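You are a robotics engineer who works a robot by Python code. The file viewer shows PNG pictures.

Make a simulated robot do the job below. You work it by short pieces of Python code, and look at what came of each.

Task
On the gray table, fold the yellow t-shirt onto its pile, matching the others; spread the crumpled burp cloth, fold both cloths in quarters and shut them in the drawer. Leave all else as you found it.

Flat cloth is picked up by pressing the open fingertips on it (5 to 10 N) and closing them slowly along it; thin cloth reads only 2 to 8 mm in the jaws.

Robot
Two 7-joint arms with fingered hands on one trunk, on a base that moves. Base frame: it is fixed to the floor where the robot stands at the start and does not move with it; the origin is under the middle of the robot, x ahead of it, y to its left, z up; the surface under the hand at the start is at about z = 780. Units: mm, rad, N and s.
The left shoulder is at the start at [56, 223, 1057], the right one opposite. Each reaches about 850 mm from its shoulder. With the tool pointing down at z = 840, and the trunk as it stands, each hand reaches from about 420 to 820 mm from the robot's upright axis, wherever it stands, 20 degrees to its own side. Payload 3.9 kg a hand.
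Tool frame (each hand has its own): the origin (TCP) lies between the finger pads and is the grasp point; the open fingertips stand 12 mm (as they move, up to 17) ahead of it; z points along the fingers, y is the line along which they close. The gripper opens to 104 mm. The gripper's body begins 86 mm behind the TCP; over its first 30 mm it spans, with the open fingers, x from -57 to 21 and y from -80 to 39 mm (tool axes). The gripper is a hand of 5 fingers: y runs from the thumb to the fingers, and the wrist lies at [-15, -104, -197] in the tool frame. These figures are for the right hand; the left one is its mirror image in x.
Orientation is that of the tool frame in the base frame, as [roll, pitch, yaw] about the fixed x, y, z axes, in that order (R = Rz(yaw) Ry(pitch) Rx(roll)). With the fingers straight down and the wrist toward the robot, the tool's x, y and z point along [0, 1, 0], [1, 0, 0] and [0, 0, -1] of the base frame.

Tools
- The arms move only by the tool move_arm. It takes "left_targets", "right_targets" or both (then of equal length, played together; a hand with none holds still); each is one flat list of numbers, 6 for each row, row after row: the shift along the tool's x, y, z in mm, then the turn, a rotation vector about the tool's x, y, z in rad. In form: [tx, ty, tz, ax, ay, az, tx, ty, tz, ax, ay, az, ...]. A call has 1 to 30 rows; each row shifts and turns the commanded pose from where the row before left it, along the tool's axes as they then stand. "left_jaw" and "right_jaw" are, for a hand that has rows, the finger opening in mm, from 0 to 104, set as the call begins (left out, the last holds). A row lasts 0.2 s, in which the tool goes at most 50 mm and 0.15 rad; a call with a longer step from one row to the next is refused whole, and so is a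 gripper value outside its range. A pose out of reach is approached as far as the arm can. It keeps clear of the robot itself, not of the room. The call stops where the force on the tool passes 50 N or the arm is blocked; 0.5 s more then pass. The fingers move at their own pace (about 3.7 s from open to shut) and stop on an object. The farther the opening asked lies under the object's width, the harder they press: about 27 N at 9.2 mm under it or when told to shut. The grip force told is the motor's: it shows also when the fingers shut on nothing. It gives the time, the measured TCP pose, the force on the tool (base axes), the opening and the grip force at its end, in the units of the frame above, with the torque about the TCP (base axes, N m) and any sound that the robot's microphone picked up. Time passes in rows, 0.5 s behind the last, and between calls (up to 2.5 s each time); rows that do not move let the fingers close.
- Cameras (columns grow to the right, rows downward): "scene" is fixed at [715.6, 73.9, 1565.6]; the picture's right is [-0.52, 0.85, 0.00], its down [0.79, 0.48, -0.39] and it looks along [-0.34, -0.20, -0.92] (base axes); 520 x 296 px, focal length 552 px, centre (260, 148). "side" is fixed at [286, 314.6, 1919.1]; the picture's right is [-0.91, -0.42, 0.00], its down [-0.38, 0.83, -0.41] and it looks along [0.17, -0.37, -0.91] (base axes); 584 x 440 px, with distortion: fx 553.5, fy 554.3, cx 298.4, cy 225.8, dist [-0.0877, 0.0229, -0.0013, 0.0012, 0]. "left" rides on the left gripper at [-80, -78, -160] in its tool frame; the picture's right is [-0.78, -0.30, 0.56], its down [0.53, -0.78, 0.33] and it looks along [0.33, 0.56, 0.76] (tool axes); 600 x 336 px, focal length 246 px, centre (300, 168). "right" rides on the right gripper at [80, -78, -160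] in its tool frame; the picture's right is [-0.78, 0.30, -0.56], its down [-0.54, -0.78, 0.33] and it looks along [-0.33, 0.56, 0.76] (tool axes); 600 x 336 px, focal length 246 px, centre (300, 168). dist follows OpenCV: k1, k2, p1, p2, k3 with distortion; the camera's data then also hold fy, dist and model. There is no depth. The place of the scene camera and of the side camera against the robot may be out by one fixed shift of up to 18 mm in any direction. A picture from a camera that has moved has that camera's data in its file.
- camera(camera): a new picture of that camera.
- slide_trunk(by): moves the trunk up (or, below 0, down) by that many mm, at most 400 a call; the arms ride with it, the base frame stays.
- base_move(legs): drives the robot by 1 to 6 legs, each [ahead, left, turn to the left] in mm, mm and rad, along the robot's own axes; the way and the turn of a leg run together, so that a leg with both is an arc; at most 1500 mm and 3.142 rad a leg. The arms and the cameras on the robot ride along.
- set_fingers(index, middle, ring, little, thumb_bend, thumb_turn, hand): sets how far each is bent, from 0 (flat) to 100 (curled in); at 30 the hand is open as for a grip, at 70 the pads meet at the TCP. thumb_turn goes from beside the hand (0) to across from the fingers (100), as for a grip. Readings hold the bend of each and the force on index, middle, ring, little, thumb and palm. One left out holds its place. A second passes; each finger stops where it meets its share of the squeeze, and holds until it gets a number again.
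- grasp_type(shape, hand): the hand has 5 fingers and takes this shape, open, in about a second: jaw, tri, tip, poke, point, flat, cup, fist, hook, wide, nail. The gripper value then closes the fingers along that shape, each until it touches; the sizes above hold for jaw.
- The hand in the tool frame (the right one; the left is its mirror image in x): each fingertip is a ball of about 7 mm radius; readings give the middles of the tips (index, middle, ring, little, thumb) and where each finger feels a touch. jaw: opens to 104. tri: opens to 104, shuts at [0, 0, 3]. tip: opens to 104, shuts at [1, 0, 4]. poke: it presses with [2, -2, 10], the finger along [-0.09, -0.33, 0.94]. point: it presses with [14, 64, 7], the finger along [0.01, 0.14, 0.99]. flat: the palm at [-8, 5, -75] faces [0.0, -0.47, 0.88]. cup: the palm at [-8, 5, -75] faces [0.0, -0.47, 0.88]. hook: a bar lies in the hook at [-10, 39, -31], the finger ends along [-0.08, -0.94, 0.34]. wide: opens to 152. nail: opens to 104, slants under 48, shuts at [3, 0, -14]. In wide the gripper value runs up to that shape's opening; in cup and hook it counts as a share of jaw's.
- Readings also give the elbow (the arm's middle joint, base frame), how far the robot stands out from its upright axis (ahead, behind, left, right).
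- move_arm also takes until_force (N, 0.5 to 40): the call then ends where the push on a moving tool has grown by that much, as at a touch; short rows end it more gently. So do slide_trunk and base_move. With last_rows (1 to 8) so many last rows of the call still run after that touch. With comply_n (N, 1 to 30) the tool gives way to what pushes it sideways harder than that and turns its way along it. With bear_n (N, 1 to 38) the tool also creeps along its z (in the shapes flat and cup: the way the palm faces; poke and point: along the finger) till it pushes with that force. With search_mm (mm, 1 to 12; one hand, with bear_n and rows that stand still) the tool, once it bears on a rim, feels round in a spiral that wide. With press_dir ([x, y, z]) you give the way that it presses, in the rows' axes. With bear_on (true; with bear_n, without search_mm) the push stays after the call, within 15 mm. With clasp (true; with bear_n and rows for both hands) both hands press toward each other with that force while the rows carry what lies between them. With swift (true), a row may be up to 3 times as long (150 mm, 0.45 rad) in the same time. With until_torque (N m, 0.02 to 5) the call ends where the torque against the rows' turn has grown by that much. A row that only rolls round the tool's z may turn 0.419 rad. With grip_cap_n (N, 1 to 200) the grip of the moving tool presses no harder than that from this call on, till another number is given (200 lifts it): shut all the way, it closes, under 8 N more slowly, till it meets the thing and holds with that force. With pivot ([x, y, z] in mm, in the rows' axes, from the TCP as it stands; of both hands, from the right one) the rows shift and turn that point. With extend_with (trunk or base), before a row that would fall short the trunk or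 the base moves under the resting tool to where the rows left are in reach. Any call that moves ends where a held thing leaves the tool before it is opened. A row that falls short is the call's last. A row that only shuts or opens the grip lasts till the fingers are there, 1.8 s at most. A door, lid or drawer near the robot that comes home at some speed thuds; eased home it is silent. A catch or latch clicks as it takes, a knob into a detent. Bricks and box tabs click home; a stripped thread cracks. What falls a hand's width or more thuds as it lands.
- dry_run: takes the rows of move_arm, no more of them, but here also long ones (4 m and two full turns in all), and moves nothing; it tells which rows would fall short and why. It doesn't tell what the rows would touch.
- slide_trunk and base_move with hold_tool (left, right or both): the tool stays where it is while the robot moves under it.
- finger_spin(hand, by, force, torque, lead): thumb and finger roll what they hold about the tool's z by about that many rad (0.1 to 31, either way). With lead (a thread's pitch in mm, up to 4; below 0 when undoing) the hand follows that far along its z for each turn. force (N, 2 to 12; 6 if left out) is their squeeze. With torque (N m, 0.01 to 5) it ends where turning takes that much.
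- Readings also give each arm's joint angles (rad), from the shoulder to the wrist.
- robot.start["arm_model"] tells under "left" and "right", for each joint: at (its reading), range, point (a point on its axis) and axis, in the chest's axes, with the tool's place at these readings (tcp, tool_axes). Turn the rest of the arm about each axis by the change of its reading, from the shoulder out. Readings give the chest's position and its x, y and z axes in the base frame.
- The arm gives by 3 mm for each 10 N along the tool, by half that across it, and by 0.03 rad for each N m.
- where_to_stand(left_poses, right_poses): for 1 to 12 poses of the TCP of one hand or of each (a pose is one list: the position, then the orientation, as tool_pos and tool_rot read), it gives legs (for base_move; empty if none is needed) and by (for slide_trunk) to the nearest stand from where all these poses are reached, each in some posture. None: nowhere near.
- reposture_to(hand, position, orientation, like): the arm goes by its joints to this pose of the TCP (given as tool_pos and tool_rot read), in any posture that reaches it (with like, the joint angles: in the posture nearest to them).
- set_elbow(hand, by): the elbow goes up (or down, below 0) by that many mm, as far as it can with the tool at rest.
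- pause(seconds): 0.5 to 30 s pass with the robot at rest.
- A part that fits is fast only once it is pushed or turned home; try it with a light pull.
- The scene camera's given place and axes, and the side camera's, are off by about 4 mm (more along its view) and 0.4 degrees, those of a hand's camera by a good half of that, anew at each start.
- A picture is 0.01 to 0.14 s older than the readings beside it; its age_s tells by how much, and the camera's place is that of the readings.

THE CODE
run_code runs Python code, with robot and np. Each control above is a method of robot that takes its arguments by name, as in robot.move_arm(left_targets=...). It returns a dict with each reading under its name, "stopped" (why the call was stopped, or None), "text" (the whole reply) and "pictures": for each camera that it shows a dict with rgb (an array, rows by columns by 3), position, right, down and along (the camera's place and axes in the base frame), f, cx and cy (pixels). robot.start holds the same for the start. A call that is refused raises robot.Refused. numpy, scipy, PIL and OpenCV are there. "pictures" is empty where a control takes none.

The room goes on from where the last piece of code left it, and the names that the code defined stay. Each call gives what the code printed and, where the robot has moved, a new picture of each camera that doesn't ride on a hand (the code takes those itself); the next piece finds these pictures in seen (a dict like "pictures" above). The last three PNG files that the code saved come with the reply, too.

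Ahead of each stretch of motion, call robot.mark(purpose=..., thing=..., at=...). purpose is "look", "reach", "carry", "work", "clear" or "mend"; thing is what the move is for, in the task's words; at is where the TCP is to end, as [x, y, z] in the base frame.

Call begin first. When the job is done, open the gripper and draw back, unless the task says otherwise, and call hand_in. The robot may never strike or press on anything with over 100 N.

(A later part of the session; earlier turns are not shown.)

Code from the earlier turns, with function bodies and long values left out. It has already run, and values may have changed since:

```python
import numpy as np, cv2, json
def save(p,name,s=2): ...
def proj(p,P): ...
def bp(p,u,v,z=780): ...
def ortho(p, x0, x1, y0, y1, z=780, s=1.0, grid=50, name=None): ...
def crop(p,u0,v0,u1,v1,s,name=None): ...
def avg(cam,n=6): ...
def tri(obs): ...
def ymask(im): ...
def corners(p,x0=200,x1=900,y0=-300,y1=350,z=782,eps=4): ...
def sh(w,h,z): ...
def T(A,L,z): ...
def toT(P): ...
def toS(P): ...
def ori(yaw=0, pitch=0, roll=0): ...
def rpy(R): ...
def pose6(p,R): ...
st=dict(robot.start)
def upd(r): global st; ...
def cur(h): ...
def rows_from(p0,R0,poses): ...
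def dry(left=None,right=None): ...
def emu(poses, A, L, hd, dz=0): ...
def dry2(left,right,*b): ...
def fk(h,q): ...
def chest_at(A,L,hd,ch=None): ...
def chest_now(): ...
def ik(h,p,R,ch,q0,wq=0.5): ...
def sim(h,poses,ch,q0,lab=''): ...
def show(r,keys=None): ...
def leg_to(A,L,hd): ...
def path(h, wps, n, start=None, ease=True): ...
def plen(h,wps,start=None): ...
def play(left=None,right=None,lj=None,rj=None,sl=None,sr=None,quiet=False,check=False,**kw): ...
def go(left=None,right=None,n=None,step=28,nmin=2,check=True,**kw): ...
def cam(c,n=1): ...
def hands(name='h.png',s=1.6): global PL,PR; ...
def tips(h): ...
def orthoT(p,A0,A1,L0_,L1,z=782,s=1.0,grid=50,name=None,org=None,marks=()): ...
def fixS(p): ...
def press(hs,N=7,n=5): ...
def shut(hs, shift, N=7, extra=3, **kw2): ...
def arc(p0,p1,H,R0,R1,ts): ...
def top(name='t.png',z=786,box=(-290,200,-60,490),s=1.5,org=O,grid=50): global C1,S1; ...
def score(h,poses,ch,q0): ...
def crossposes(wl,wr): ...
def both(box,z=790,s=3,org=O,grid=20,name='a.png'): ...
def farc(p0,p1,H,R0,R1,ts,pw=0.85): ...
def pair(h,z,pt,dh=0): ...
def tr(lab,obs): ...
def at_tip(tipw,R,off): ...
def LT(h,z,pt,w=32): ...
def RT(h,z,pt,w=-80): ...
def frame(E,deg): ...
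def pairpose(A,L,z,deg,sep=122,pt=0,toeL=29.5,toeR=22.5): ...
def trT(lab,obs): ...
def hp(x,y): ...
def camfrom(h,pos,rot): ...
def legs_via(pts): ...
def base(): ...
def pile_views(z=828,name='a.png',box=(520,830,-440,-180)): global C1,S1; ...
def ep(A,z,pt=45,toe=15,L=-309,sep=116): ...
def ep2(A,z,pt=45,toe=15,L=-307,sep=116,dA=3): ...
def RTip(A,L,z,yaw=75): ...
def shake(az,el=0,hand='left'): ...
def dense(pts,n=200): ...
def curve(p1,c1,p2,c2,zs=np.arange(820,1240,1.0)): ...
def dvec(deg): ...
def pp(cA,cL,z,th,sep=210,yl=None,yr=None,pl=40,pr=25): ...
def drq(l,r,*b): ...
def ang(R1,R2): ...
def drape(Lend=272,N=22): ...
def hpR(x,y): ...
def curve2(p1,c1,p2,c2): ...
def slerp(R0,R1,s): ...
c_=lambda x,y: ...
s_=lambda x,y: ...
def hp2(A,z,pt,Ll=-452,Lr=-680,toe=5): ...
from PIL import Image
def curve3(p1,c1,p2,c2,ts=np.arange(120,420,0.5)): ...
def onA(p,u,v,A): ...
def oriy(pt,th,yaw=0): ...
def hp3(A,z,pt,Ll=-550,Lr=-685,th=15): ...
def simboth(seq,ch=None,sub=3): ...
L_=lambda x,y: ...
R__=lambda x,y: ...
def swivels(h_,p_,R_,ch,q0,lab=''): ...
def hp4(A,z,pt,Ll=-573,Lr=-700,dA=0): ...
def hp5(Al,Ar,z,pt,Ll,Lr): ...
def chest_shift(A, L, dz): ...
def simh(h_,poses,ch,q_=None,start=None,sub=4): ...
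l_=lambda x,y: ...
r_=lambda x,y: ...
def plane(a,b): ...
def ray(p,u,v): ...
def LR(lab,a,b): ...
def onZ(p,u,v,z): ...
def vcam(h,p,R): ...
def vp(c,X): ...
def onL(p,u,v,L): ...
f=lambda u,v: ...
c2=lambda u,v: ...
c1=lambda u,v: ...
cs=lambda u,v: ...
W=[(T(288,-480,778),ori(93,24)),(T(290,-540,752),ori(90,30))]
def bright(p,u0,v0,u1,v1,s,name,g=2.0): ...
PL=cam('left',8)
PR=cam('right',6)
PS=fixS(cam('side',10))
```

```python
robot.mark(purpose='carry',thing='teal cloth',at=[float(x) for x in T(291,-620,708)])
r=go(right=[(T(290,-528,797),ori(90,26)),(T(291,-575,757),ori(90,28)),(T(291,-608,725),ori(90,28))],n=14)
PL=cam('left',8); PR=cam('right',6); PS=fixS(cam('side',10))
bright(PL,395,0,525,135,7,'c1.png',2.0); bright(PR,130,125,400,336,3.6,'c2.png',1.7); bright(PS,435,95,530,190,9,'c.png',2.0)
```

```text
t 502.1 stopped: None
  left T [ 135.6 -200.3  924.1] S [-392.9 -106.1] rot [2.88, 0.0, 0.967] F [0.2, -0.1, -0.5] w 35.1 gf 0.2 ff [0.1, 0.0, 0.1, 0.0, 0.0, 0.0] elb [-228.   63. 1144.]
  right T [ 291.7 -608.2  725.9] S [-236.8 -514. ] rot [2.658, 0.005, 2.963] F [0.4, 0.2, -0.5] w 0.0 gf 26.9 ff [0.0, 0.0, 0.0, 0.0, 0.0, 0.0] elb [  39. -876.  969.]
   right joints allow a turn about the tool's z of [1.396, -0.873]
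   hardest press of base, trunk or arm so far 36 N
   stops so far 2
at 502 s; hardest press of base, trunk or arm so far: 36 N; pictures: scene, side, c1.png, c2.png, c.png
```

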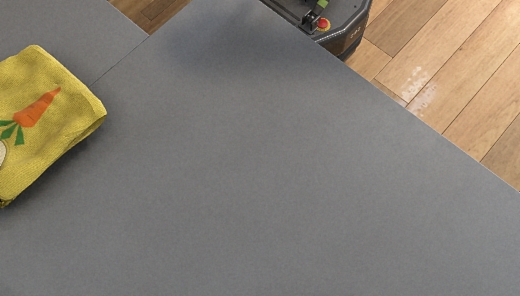

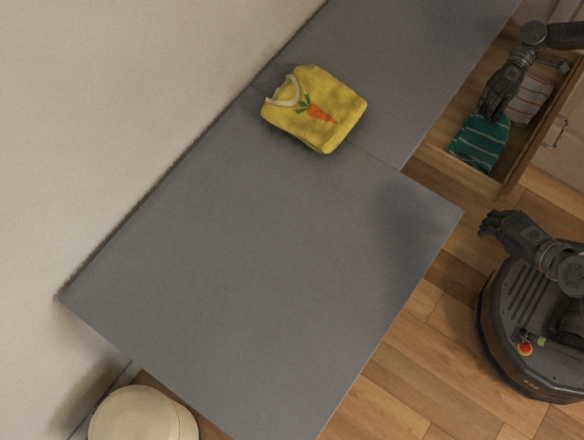

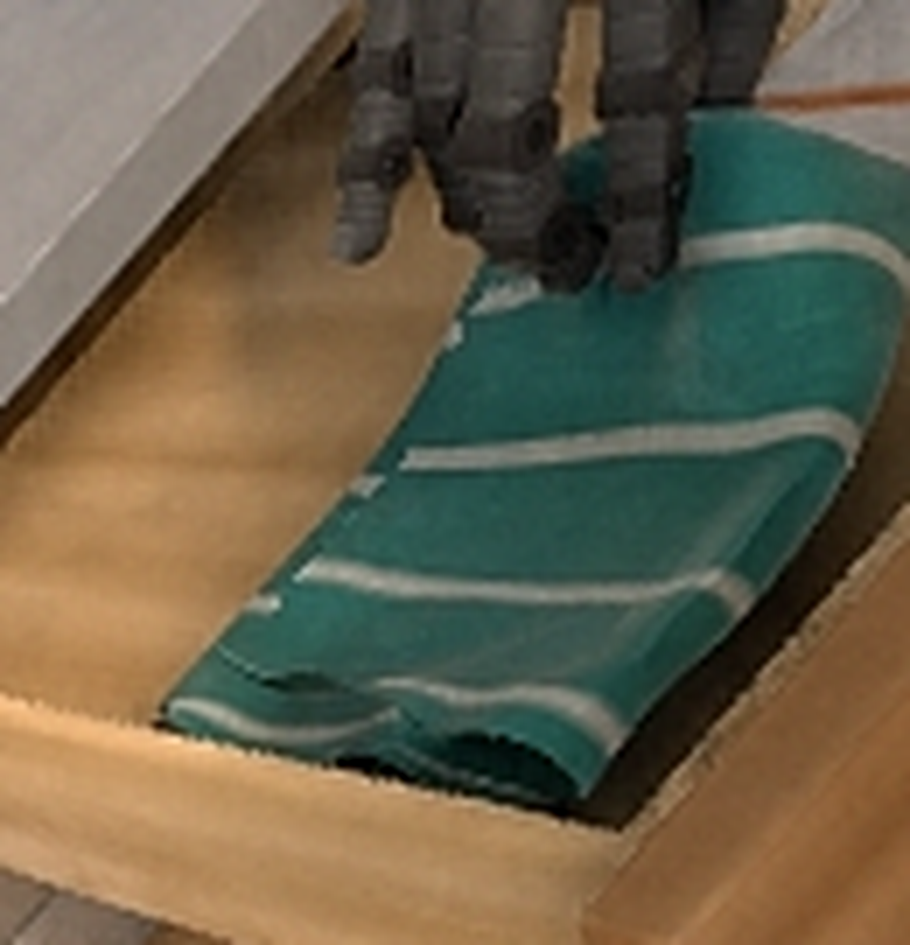

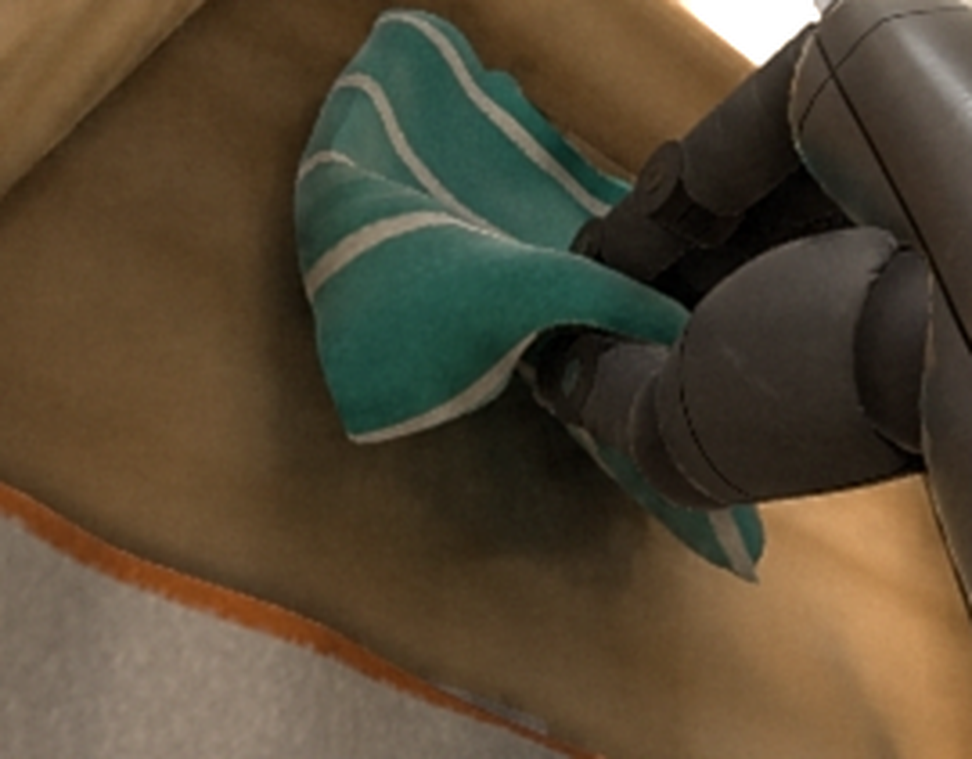

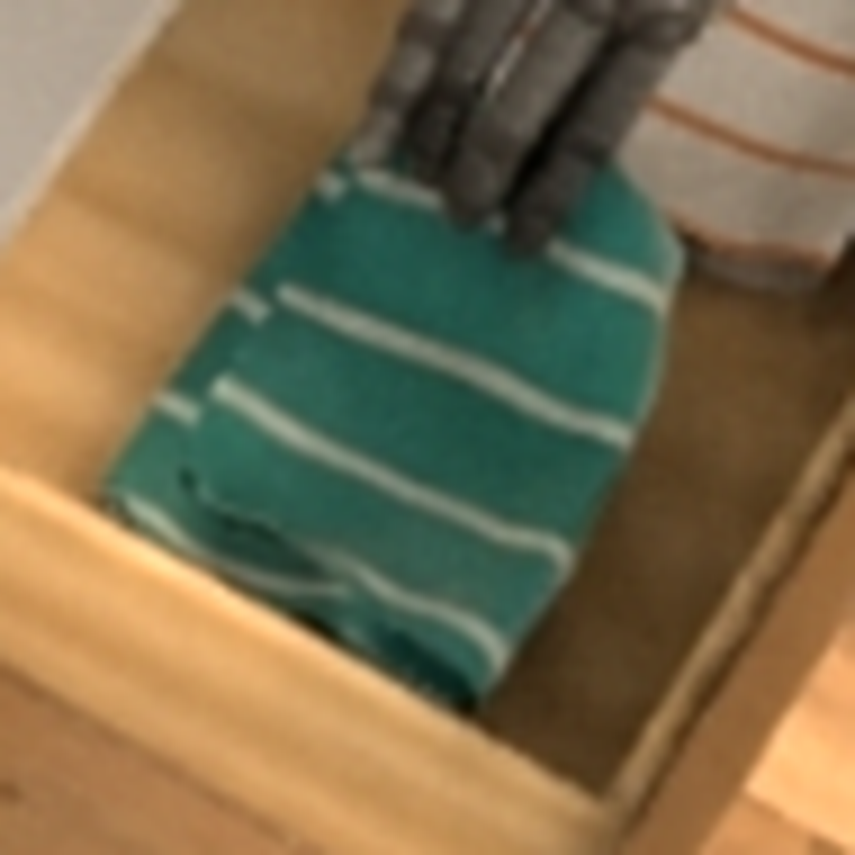

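```python
r=go(right=[(T(291,-617,708),ori(90,26))],n=3,quiet=True); print(r['stopped'],st['right_ft_force'])
robot.mark(purpose='clear',thing='teal cloth',at=[float(x) for x in T(285,-655,790)])
a=(T(291,-621,709),ori(90,24)); b=(T(291,-649,713),ori(90,14))
r=play(right=path('right',[a],3,ease=False)+path('right',[b],5,start=a,ease=False),rj=22)
PL=cam('left',8); PR=cam('right',6); PS=fixS(cam('side',10))
bright(PL,405,0,555,135,6,'c1.png',2.0); bright(PR,130,105,400,336,3.6,'c2.png',1.7); bright(PS,435,85,535,190,8,'c.png',2.0)
```

```text
None [0.2, -0.2, -0.2]
t 505.0 stopped: None
  left T [ 135.6 -200.4  924.1] S [-392.9 -106.2] rot [2.88, 0.0, 0.967] F [0.1, 0.1, -0.3] w 35.1 gf 0.0 ff [0.0, 0.0, 0.0, 0.0, 0.0, 0.1] elb [-228.   63. 1143.]
  right T [ 291.2 -649.4  713.3] S [-237.3 -555.1] rot [2.901, 0.0, 2.96] F [0.0, -0.1, -0.3] w 22.6 gf 0.2 ff [0.0, 0.1, 0.1, 0.1, 0.1, 0.1] elb [  43. -895.  997.]
   right joints allow a turn about the tool's z of [0.698, -1.571]
   hardest press of base, trunk or arm so far 36 N
   stops so far 2
at 505 s; hardest press of base, trunk or arm so far: 36 N; pictures: scene, side, c1.png, c2.png, c.png
```

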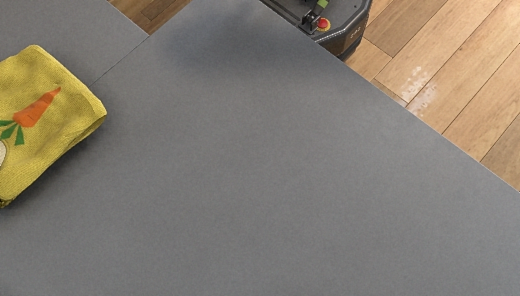

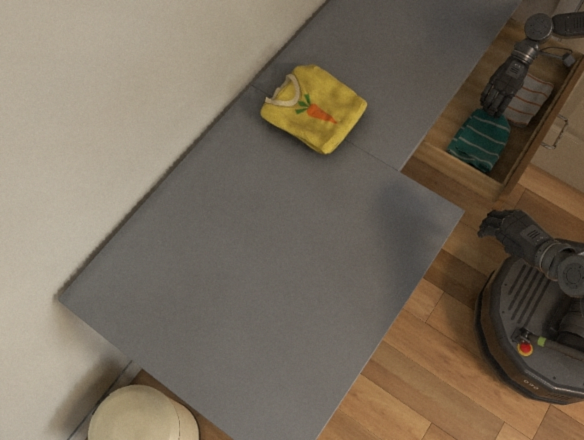

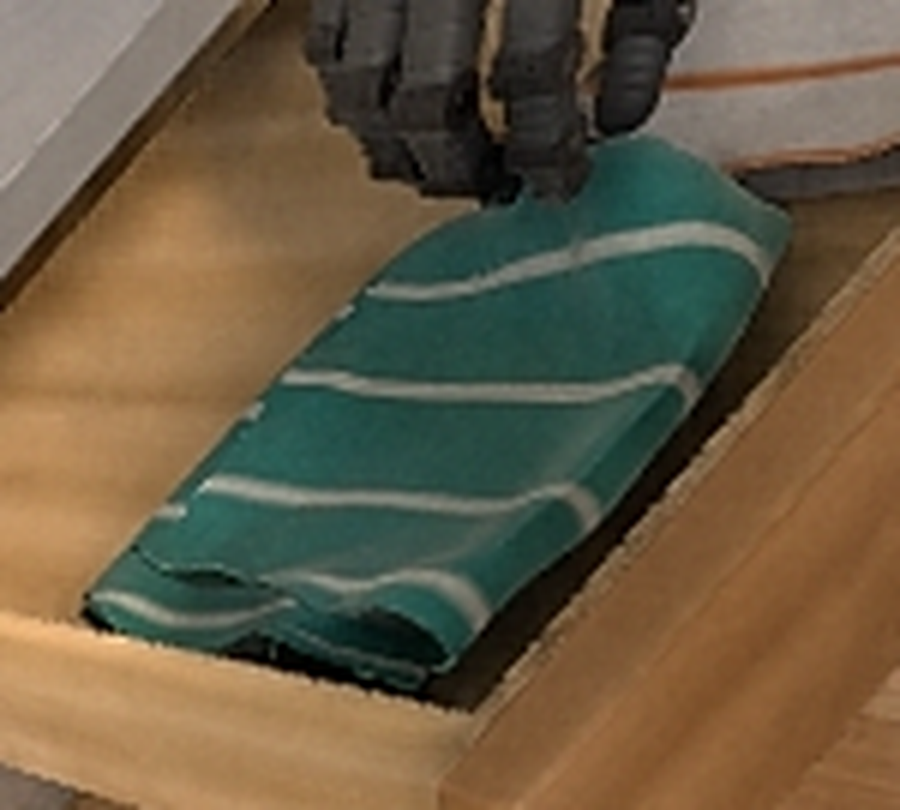

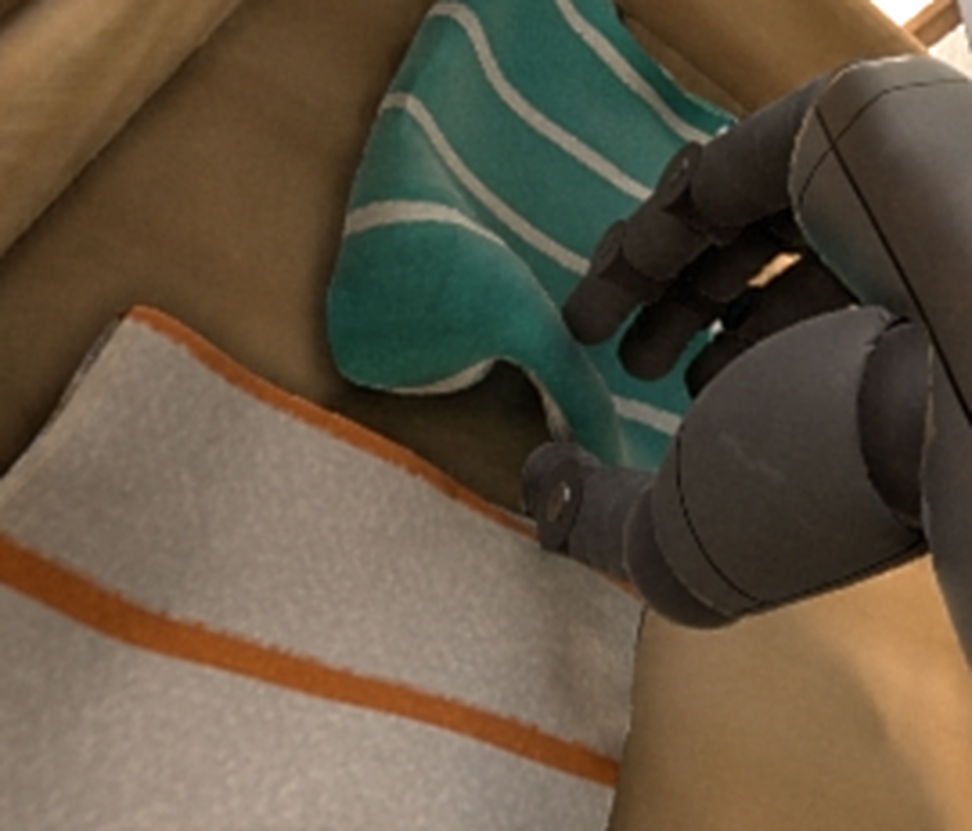

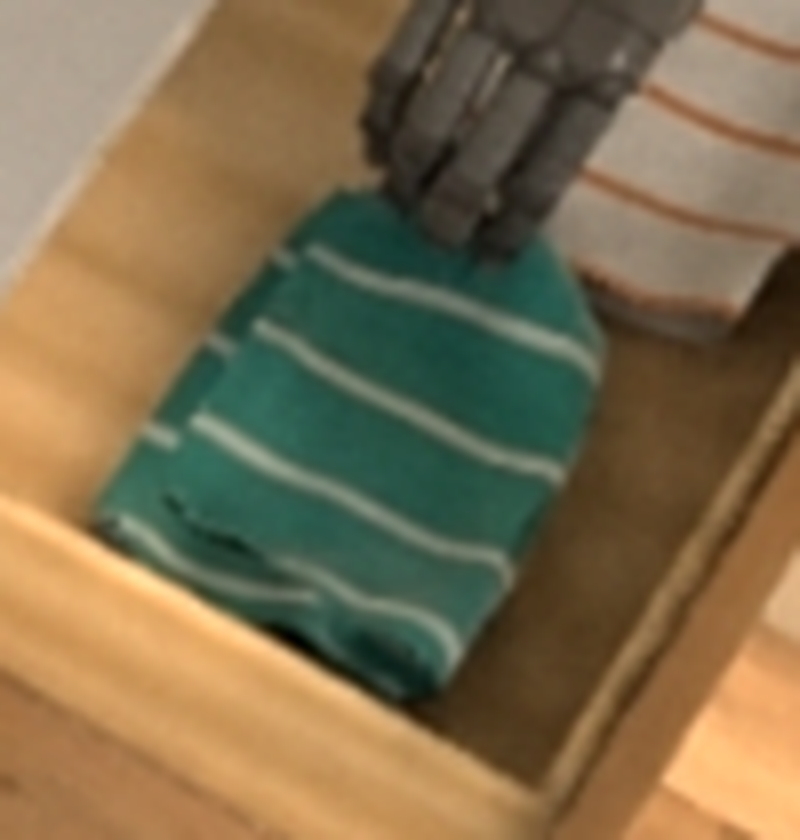

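```python
robot.mark(purpose='work',thing='teal cloth',at=[float(x) for x in T(277,-645,699)])
r=go(right=[(T(277,-646,724),ori(90,6)),(T(277,-645,698),ori(90,2))],n=7,until_force=3)
PR=cam('right',4); bright(PR,130,85,400,336,3,'c0.png',1.7)
robot.mark(purpose='clear',thing='teal cloth',at=[float(x) for x in T(265,-660,800)])
r=go(right=[(T(276,-647,740),ori(90,4)),(T(262,-665,805),ori(78,8))],n=6)
PL=cam('left',8); PR=cam('right',6); PS=fixS(cam('side',10))
bright(PL,405,0,555,135,6,'c1.png',2.0); bright(PR,100,85,400,336,3.2,'c2.png',1.7)
```

```text
t 507.4 stopped: None
  left T [ 135.7 -200.3  924. ] S [-392.8 -106.1] rot [2.88, 0.0, 0.967] F [0.1, 0.0, -0.6] w 35.1 gf 0.0 ff [0.1, 0.0, 0.0, 0.0, 0.0, 0.0] elb [-228.   63. 1143.]
  right T [ 276.2 -644.2  697.3] S [-252.3 -549.9] rot [3.103, 0.002, 2.958] F [-0.4, 0.1, -0.1] w 22.6 gf 0.1 ff [0.0, 0.1, 0.1, 0.0, 0.0, 0.0] elb [  52. -896. 1015.]
   right joints allow a turn about the tool's z of [0.524, -1.92]
   hardest press of base, trunk or arm so far 36 N
   stops so far 2
t 509.7 stopped: None
  left T [ 135.4 -200.6  924.3] S [-393.1 -106.3] rot [2.88, 0.0, 0.967] F [0.1, 0.0, -0.4] w 35.1 gf 0.0 ff [0.1, 0.1, 0.0, 0.0, 0.1, 0.0] elb [-228.   63. 1143.]
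  right T [ 262.7 -665.1  804.8] S [-265.8 -570.8] rot [3.009, 0.002, 2.75] F [-0.1, 0.0, -0.3] w 22.6 gf 0.2 ff [0.1, 0.0, 0.0, 0.0, 0.0, 0.0] elb [   9. -960. 1067.]
   right joints allow a turn about the tool's z of [0.349, -2.443]
   hardest press of base, trunk or arm so far 36 N
   stops so far 2
at 510 s; hardest press of base, trunk or arm so far: 36 N; pictures: scene, side, c0.png, c1.png, c2.png
```

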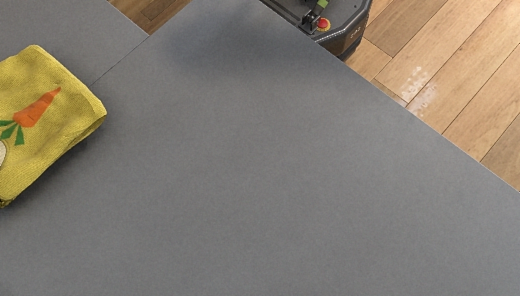

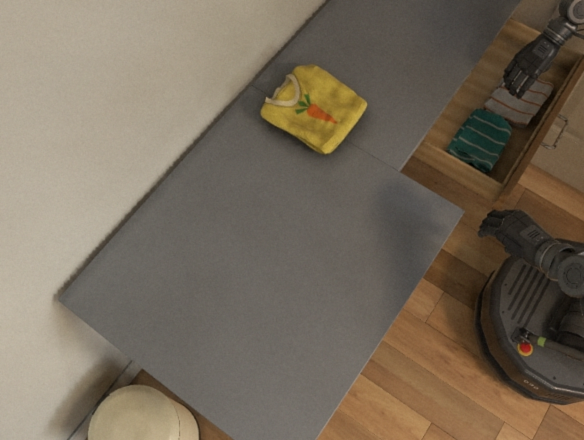

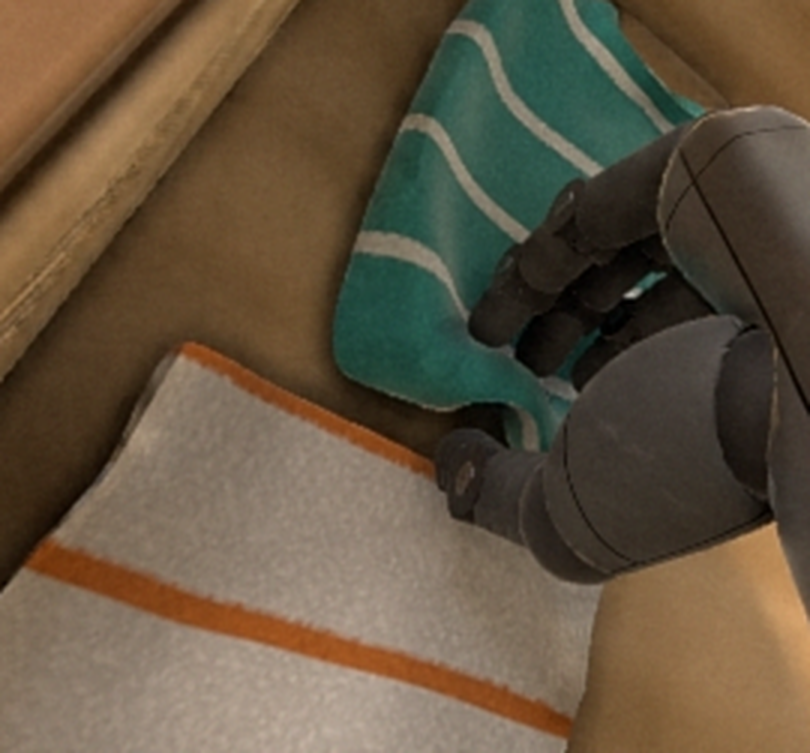

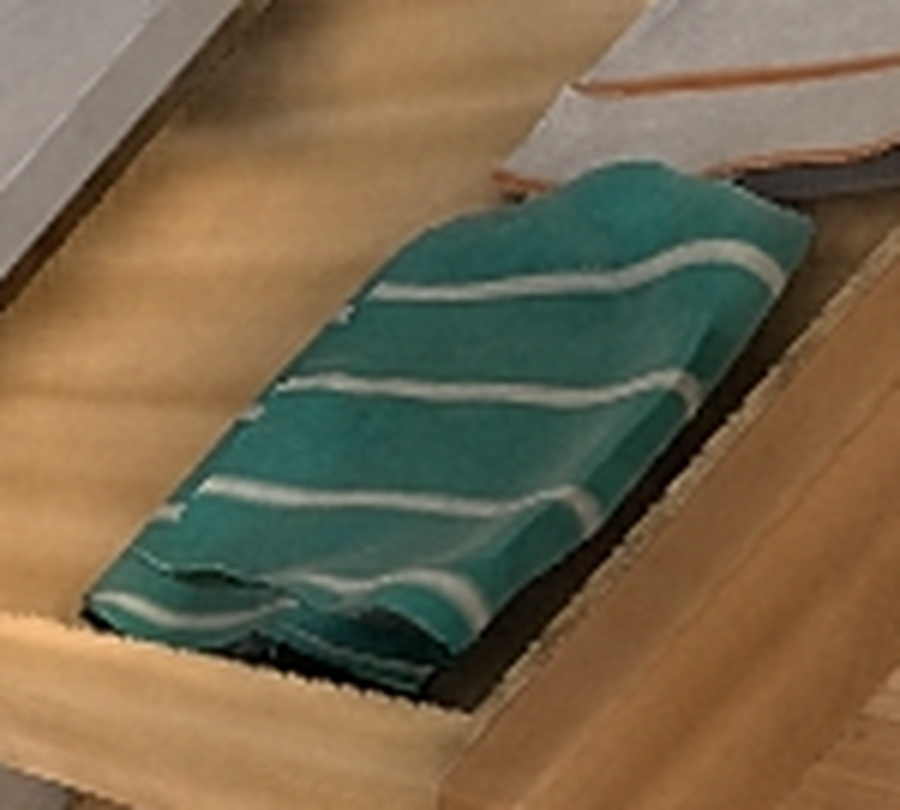

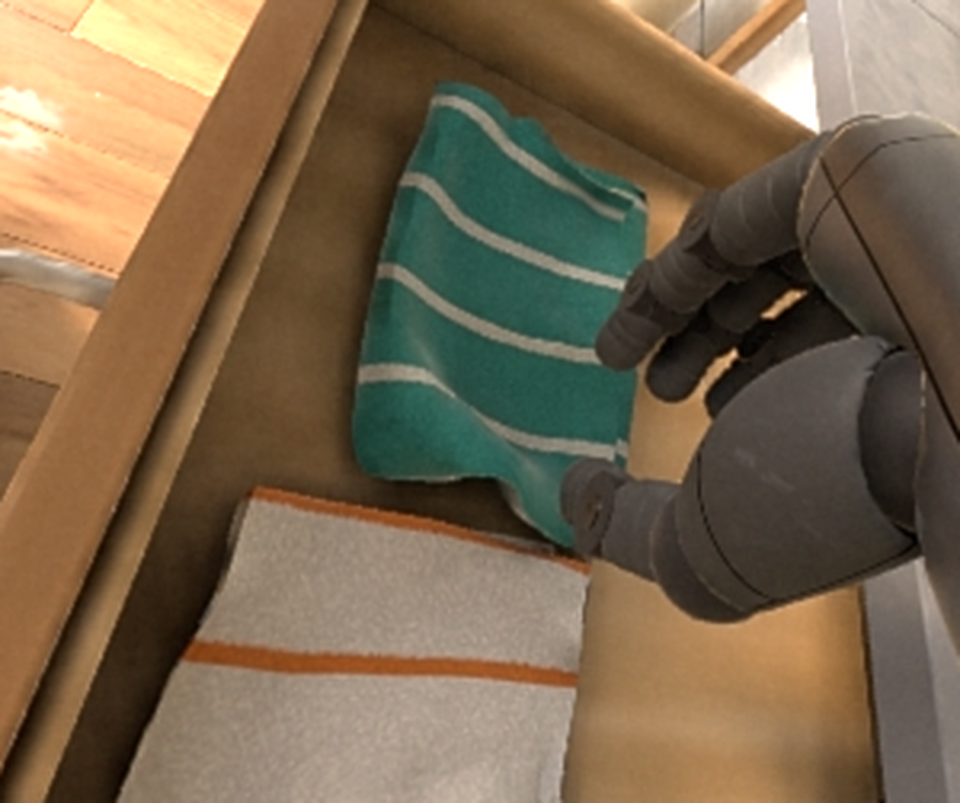

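```python
c1=lambda u,v:(405+u/6,v/6); c2=lambda u,v:(100+u/3.2,85+v/3.2)
trT('arch',[(PL,*c1(625,165)),(PR,*c2(497,480))])
trT('near fold corner',[(PL,*c1(808,215)),(PR,*c2(362,470))])
trT('s1 near',[(PL,*c1(780,285)),(PR,*c2(358,378))])
trT('s1 ridge',[(PL,*c1(720,250)),(PR,*c2(430,378))])
trT('s1 far',[(PL,*c1(370,292)),(PR,*c2(612,453))])
trT('s3 near',[(PL,*c1(592,527)),(PR,*c2(400,182))])
trT('s3 ridge',[(PL,*c1(560,490)),(PR,*c2(425,180))])
trT('s4 near',[(PL,*c1(483,622)),(PR,*c2(432,102))])
trT('low far corner',[(PL,*c1(88,600)),(PR,*c2(647,198))])
trT('top far corner',[(PL,*c1(138,555)),(PR,*c2(627,215))])
im=orthoT(PR,170,420,-900,-420,z=692,s=2); im2=orthoT(PS,170,420,-900,-420,z=692,s=2)
Image.fromarray(np.clip(np.vstack([im,im2])*1.6,0,255).astype(np.uint8)).save('o.png')
```

```text
arch [ 278.  -652.9  703.4] [[-0.7, -0.1], [-0.9, 0.1]]
near fold corner [ 236.6 -654.5  682. ] [[-1.3, -0.1], [-1.7, 0.1]]
s1 near [ 226.3 -624.6  685.9] [[-1.0, -0.1], [-1.2, 0.0]]
s1 ridge [ 243.2 -624.   699.5] [[-4.0, -0.5], [-5.0, 0.1]]
s1 far [ 336.4 -622.1  686.4] [[-0.3, -0.1], [-0.4, 0.0]]
s3 near [ 220.7 -537.4  687.5] [[-0.8, -0.2], [-0.9, -0.0]]
s3 ridge [ 228.  -539.3  698.1] [[-0.5, -0.1], [-0.6, -0.0]]
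s4 near [ 222.  -496.3  695.7] [[-0.9, -0.2], [-1.0, -0.0]]
low far corner [ 341.  -483.7  690.6] [[-1.1, -0.6], [-1.4, 0.1]]
top far corner [ 331.1 -501.3  693.1] [[0.2, 0.1], [0.3, -0.0]]
at 510 s; hardest press of base, trunk or arm so far: 36 N; pictures: o.png
```

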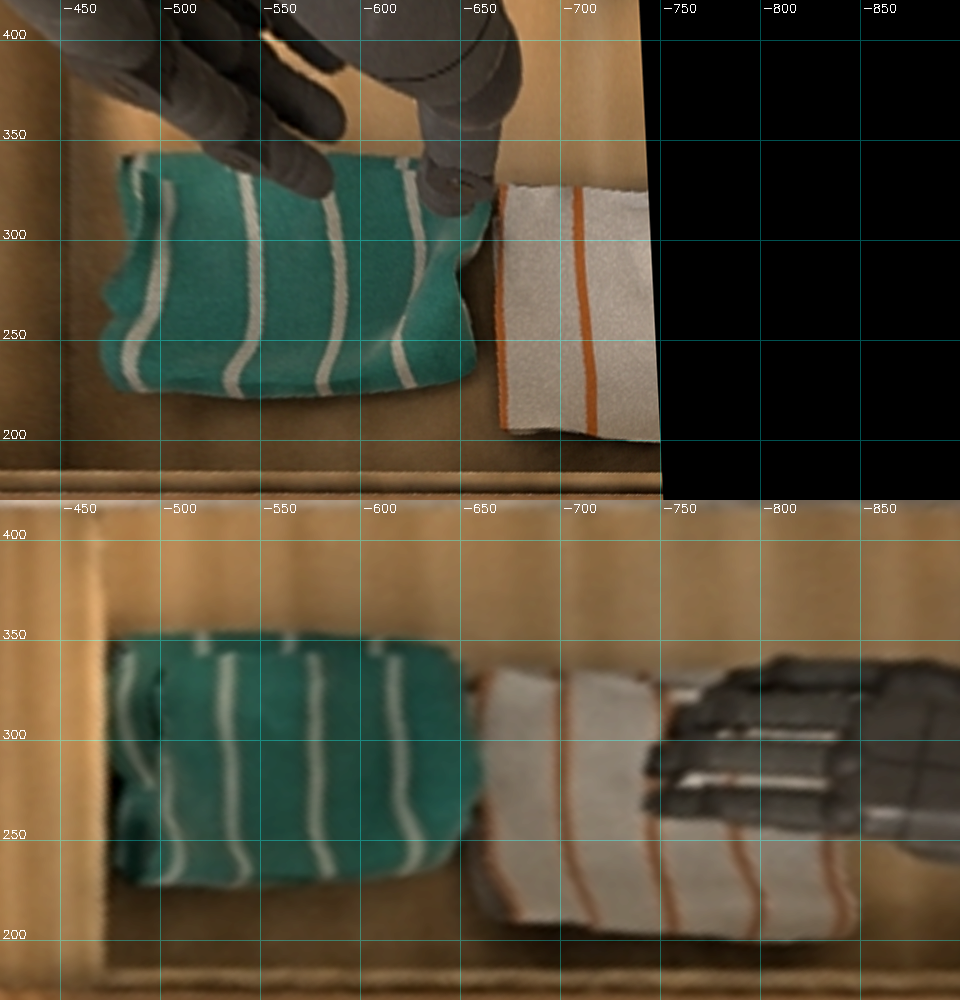

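```python
WS=[(T(240,-672,835),ori(42,26)),(T(160,-678,838),ori(12,52)),(T(90,-680,795),ori(0,66)),(T(86,-679,735),ori(0,74)),(T(92,-679,705),ori(0,76)),(T(125,-679,704),ori(0,76))]
simh('right',WS+[(T(250,-679,704),ori(0,76)),(T(412,-679,704),ori(0,76))],chest_now(),start=cur('right'))
P_=path('right',WS,24)
print(robot.dry_run(right_targets=rows_from(*cur('right'),P_))['text'][:400])
```

```text
r [ 240. -672.  835.] q [ 0.97  1.22 -1.34  2.04  0.73 -0.24  0.49] err 0 0.00 elb [  -89. -1010.  1051.] wr [ 116. -804.  966.]
   r [ 160. -678.  838.] q [-0.47  0.5  -0.16  2.31 -0.84 -0.26  1.16] err 0 0.00 elb [-328. -863.  871.] wr [ -52. -738.  877.]
   r [  90. -680.  795.] q [-0.69 -0.37  0.21  2.08 -0.73  0.66  0.6 ] err 0 0.00 elb [-395. -595.  894.] wr [-133. -695.  780.]
   r [  86. -679.  735.] q [-0.54 -0.36  0.32  1.71 -0.56  1.    0.41] err 0 0.00 elb [-359. -599.  866.] wr [-132. -694.  689.]
   r [  92. -679.  705.] q [-0.45 -0.34  0.35  1.53 -0.53  1.12  0.35] err 0 0.00 elb [-336. -608.  850.] wr [-125. -694.  651.]
   r [ 125. -679.  704.] q [-0.37 -0.33  0.35  1.5  -0.54  1.07  0.35] err 0 0.00 elb [-314. -611.  839.] wr [ -92. -694.  651.]
   r [ 250. -679.  704.] q [-0.05 -0.27  0.36  1.28 -0.56  0.94  0.31] err 0 0.00 elb [-215. -628.  811.] wr [  33. -694.  650.]
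   r [ 412. -679.  704.] q [ 0.52 -0.14  0.45  0.55 -0.51  1.03  0.12] err 0 0.00 elb [ -38. -672.  843.] wr [ 195. -694.  651.]
every row is in reach
right fingertips at the last pose, as now bent (base frame): [[9.0, -685.0, 721.0], [6.0, -702.0, 721.0], [-1.0, -718.0, 723.0], [-15.0, -730.0, 727.0], [-2.0, -689.0, 685.0]]
at 510 s; hardest press of base, trunk or arm so far: 36 N; pictures: scene, side
```

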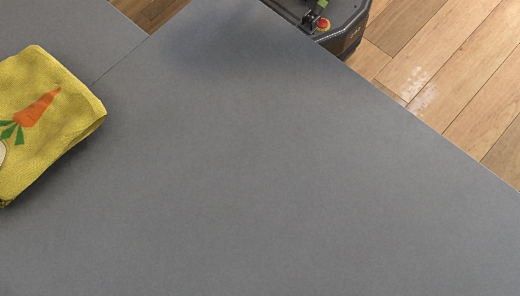

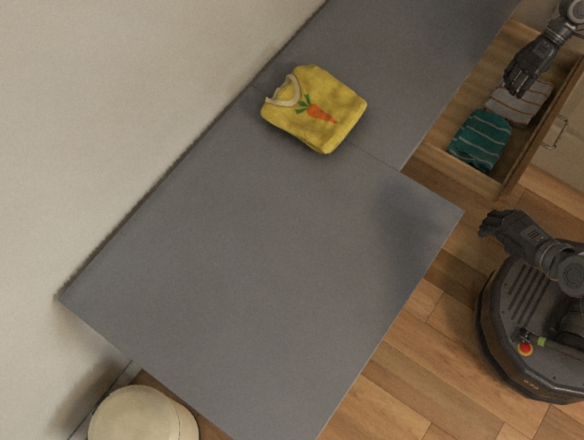

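```python
WS=[(T(245,-672,835),oriy(14,6,35)),(T(210,-680,845),oriy(34,14,0)),(T(145,-682,832),oriy(54,14,-4)),(T(88,-680,788),oriy(66,8,-2)),(T(86,-679,735),oriy(73,3)),(T(92,-679,705),ori(0,76)),(T(125,-679,704),ori(0,76))]
simh('right',WS+[(T(250,-679,704),ori(0,76)),(T(412,-679,704),ori(0,76))],chest_now(),start=cur('right'))
P_=path('right',WS,26)
print(robot.dry_run(right_targets=rows_from(*cur('right'),P_))['text'][:200])
```

```text
r [ 245. -672.  835.] q [ 1.4   1.16 -1.72  2.01  0.96 -0.42  0.58] err 0 0.00 elb [  -50. -1001.  1089.] wr [ 144. -786.  998.]
   r [ 210. -680.  845.] q [ 0.63  1.19 -1.23  2.33 -0.44 -0.92  1.79] err 0 0.00 elb [ -114. -1005.  1013.] wr [  19. -742.  942.]
   r [ 145. -682.  832.] q [ 0.29  1.13 -1.33  2.29 -1.28 -1.21  2.09] err 0 0.00 elb [-155. -996.  975.] wr [ -72. -729.  858.]
   r [  88. -680.  788.] q [ 0.13  0.98 -1.43  2.05 -1.69 -1.47  2.16] err 0 0.00 elb [-179. -969.  929.] wr [-132. -715.  771.]
   r [  86. -679.  735.] q [ 0.12  0.8  -1.44  1.73 -1.81 -1.59  2.26] err 0 0.00 elb [-181. -931.  888.] wr [-132. -704.  693.]
   r [  92. -679.  705.] q [ 0.12  0.69 -1.42  1.53 -1.84 -1.66  2.31] err 0 0.00 elb [-179. -903.  864.] wr [-125. -694.  651.]
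   r [ 125. -679.  704.] q [ 0.18  0.68 -1.4   1.5  -1.8  -1.61  2.34] err 0 0.00 elb [-164. -898.  862.] wr [ -92. -694.  651.]
   r [ 250. -679.  704.] q [ 0.39  0.57 -1.34  1.28 -1.7  -1.42  2.45] err 0 0.00 elb [-102. -869.  857.] wr [  33. -694.  650.]
   r [ 412. -679.  704.] q [ 0.7   0.23 -1.34  0.55 -1.7  -1.24  2.82] err 0 0.00 elb [  -2. -765.  869.] wr [ 195. -694.  651.]
every row is in reach
right fingertips at the last pose, as now bent (base frame): [[9.0, -685.0, 721.0], [5.0, -702.0, 721.0], [-1.0, -718.0, 723.0], [-15.0, -730.0, 727.0], [-2.0, -689.0, 685.0]]
at 510 s; hardest press of base, trunk or arm so far: 36 N; pictures: scene, side
```

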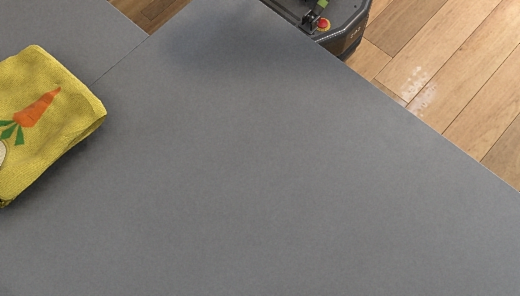

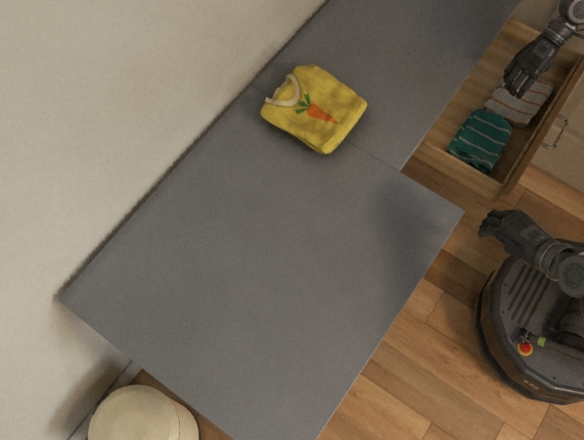

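```python
robot.mark(purpose='reach',thing='drawer handle',at=[float(x) for x in T(125,-679,705)])
r=go(right=WS[:-2]+[(T(90,-679,705),ori(0,76))],n=26,rj=28)
hands('h.png')
```

```text
t 515.8 stopped: None
  left T [ 134.1 -200.3  924.7] S [-394.5 -106.1] rot [2.878, -0.002, 0.967] F [0.0, -0.1, -0.5] w 35.1 gf 0.0 ff [0.0, 0.0, 0.1, 0.1, 0.0, 0.1] elb [-228.   63. 1143.]
  right T [  89.6 -677.9  705.7] S [-438.9 -583.7] rot [1.817, -0.006, 1.389] F [-0.8, 1.7, 0.7] w 27.6 gf 0.1 ff [0.0, 0.0, 0.1, 0.0, 0.0, 0.1] elb [-178. -904.  865.]
   right joints allow a turn about the tool's z of [1.047, -4.887]
   hardest press of base, trunk or arm so far 36 N
   stops so far 2
at 516 s; hardest press of base, trunk or arm so far: 36 N; pictures: scene, side, h.png
```

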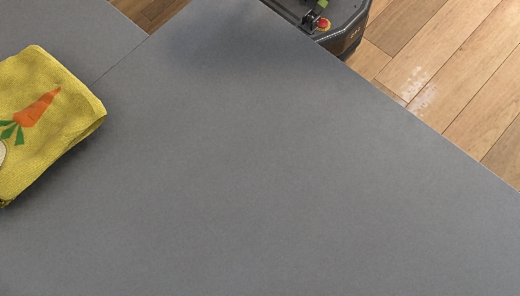

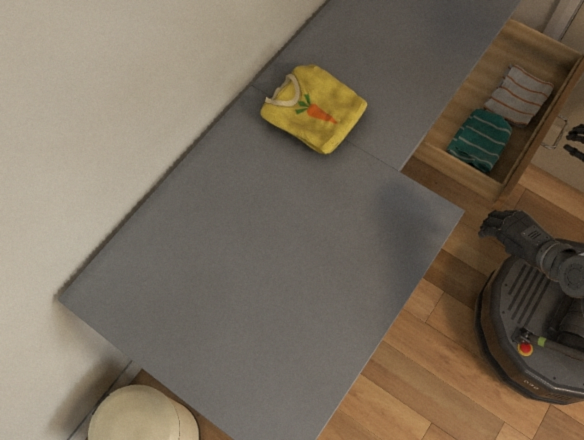

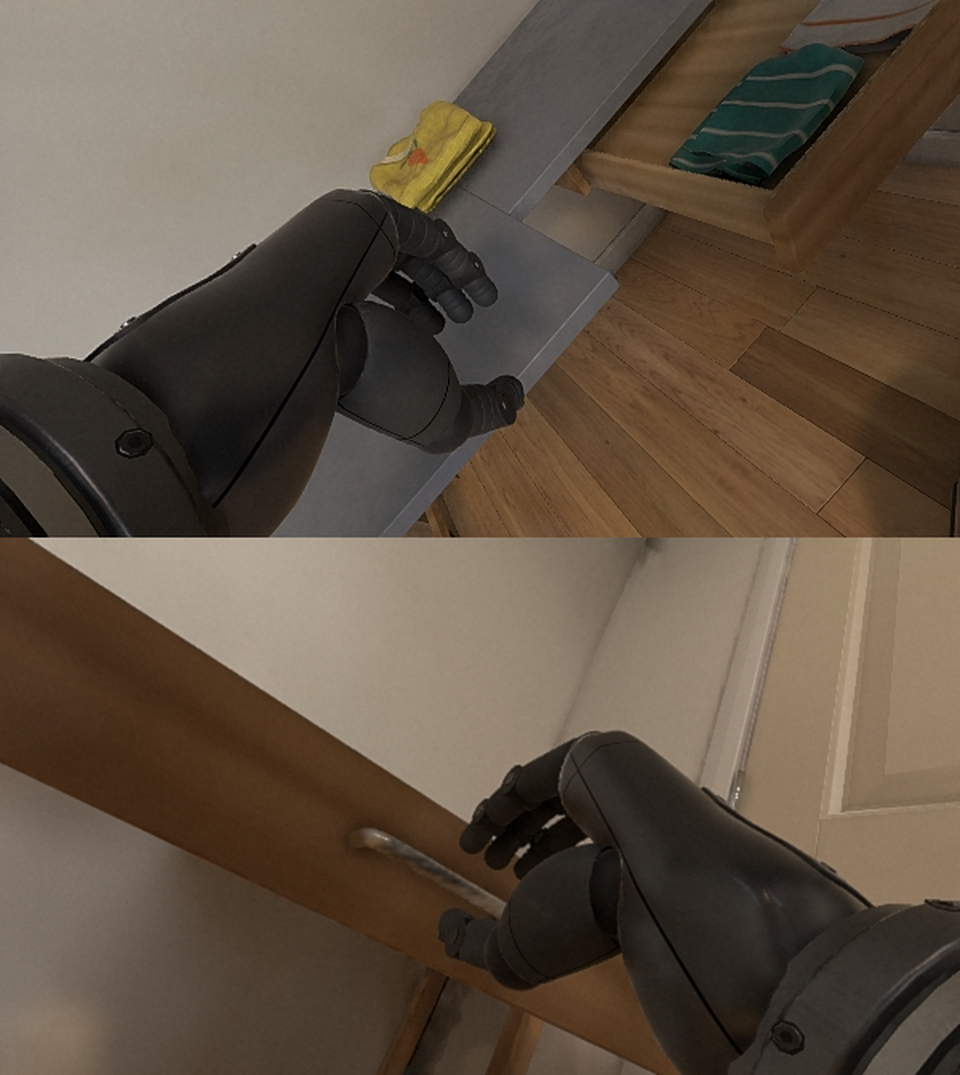

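```python
robot.mark(purpose='work',thing='drawer',at=[float(x) for x in T(412,-679,705)])
steps=[12,16,10,6,6,8,12,16,20,22,22,22,22,22,22,20,16,12,8]
As=89.6+np.cumsum(steps); print(As[-1])
Rp=ori(0,76)
r=play(right=[(T(a,-679,705),Rp) for a in As],check=True)
hands('h.png')
```

```text
383.6
t 520.1 stopped: None
  left T [ 133.7 -200.2  924.8] S [-394.8 -105.9] rot [2.878, -0.002, 0.967] F [0.3, 0.1, -0.3] w 35.1 gf 0.0 ff [0.1, 0.1, 0.0, 0.0, 0.1, 0.1] elb [-228.   63. 1143.]
  right T [ 377.9 -680.   705.8] S [-150.7 -585.8] rot [1.801, 0.001, 1.393] F [-15.0, 2.3, 1.4] w 27.8 gf 0.0 ff [13.7, 0.6, 0.0, 0.0, 0.1, 0.0] elb [ -24. -801.  862.]
   right_touch [[8.6, 21.5, 12.2], [-6.9, 19.7, 11.7], None, None, None]
   right joints allow a turn about the tool's z of [0.698, -4.887]
   hardest press of base, trunk or arm so far 36 N
   stops so far 2
at 520 s; hardest press of base, trunk or arm so far: 36 N; pictures: scene, side, h.png
```

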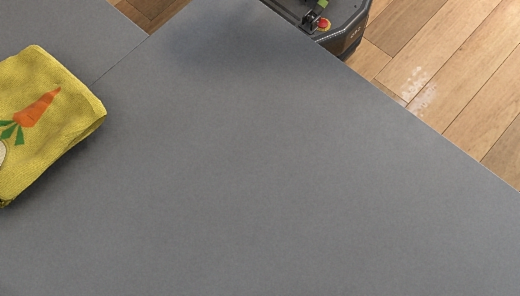

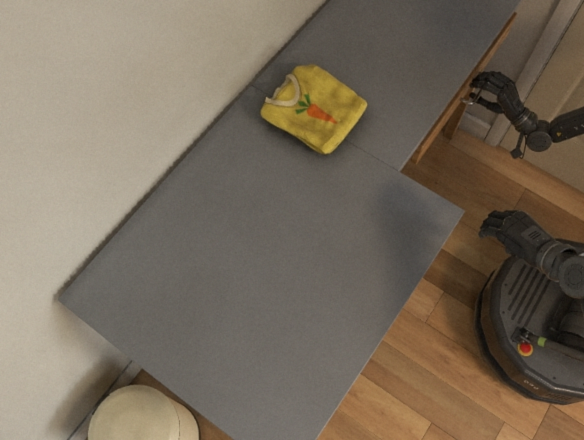

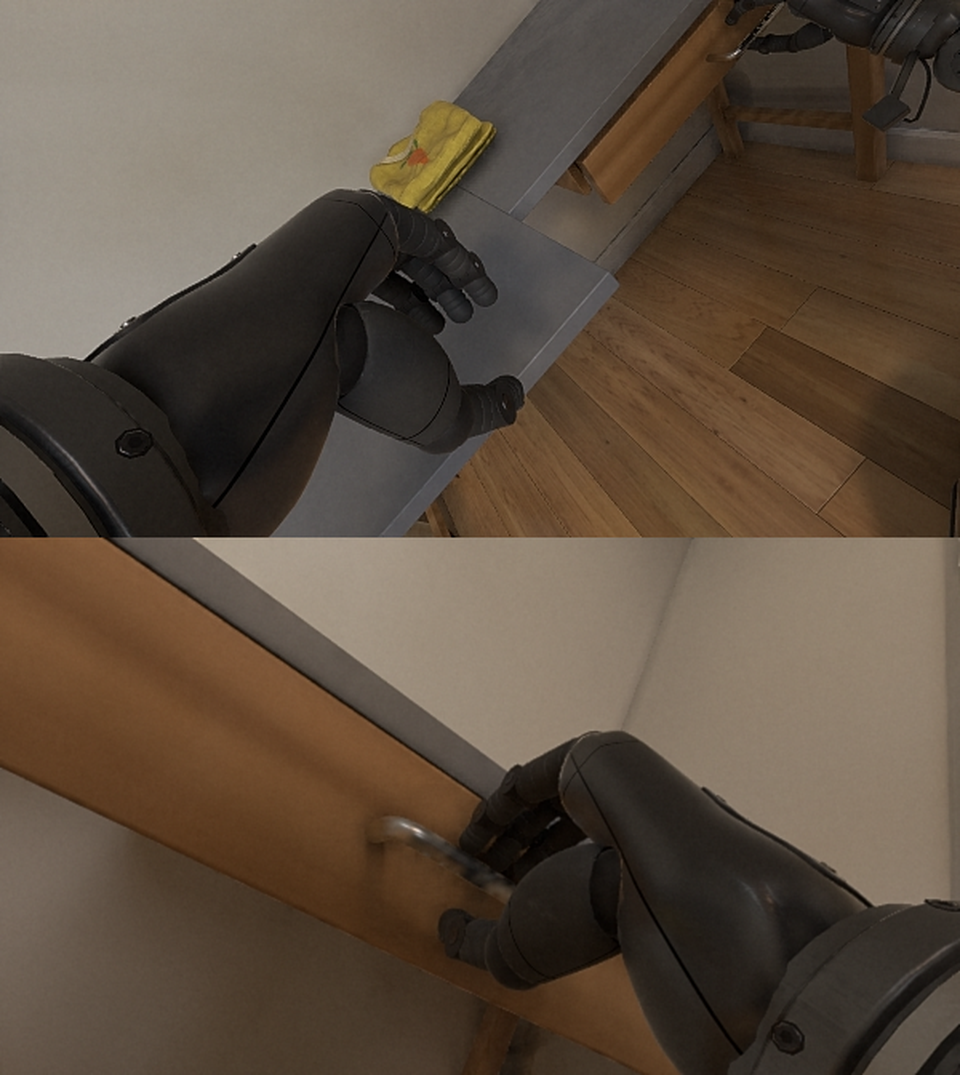

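```python
p0,R0=cur('right'); dA=T(1,0,0)-T(0,0,0)
r=play(right=[(p0+dA*3*k,R0) for k in range(1,17)],until_force=9)
print([l for l in r['text'].split('\n') if 'sound' in l or 'heard' in l or 'click' in l or 'thud' in l])
hands('h.png')
```

```text
t 523.5 stopped: stopped in row 15 (right hand): the force on the tool changed by as much as was asked; the commanded pose now lies on the row's line, as far along as the tool got
  left T [ 134.7 -200.   924.5] S [-393.8 -105.7] rot [2.878, 0.0, 0.967] F [0.1, -0.1, -0.2] w 35.1 gf 0.1 ff [0.0, 0.0, 0.1, 0.1, 0.1, 0.0] elb [-228.   63. 1143.]
  right T [ 409.2 -679.2  703.3] S [-119.3 -584.9] rot [1.794, -0.001, 1.394] F [-9.7, 3.1, -2.1] w 26.8 gf 0.1 ff [8.0, 3.2, 0.0, 0.1, 0.0, 0.0] elb [  -1. -762.  867.]
   right_touch [[10.1, 28.1, 13.3], [-11.1, 50.0, -17.8], None, None, None]
   right joints allow a turn about the tool's z of [0.349, -4.887]
   hardest press of base, trunk or arm so far 36 N
   stops so far 2
   stopped in row 15 (right hand) the force on the tool changed by as much as was asked; the commanded pose now lies on the row's line, as far along as the tool got
[]
at 524 s; hardest press of base, trunk or arm so far: 36 N; pictures: scene, side, h.png
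```

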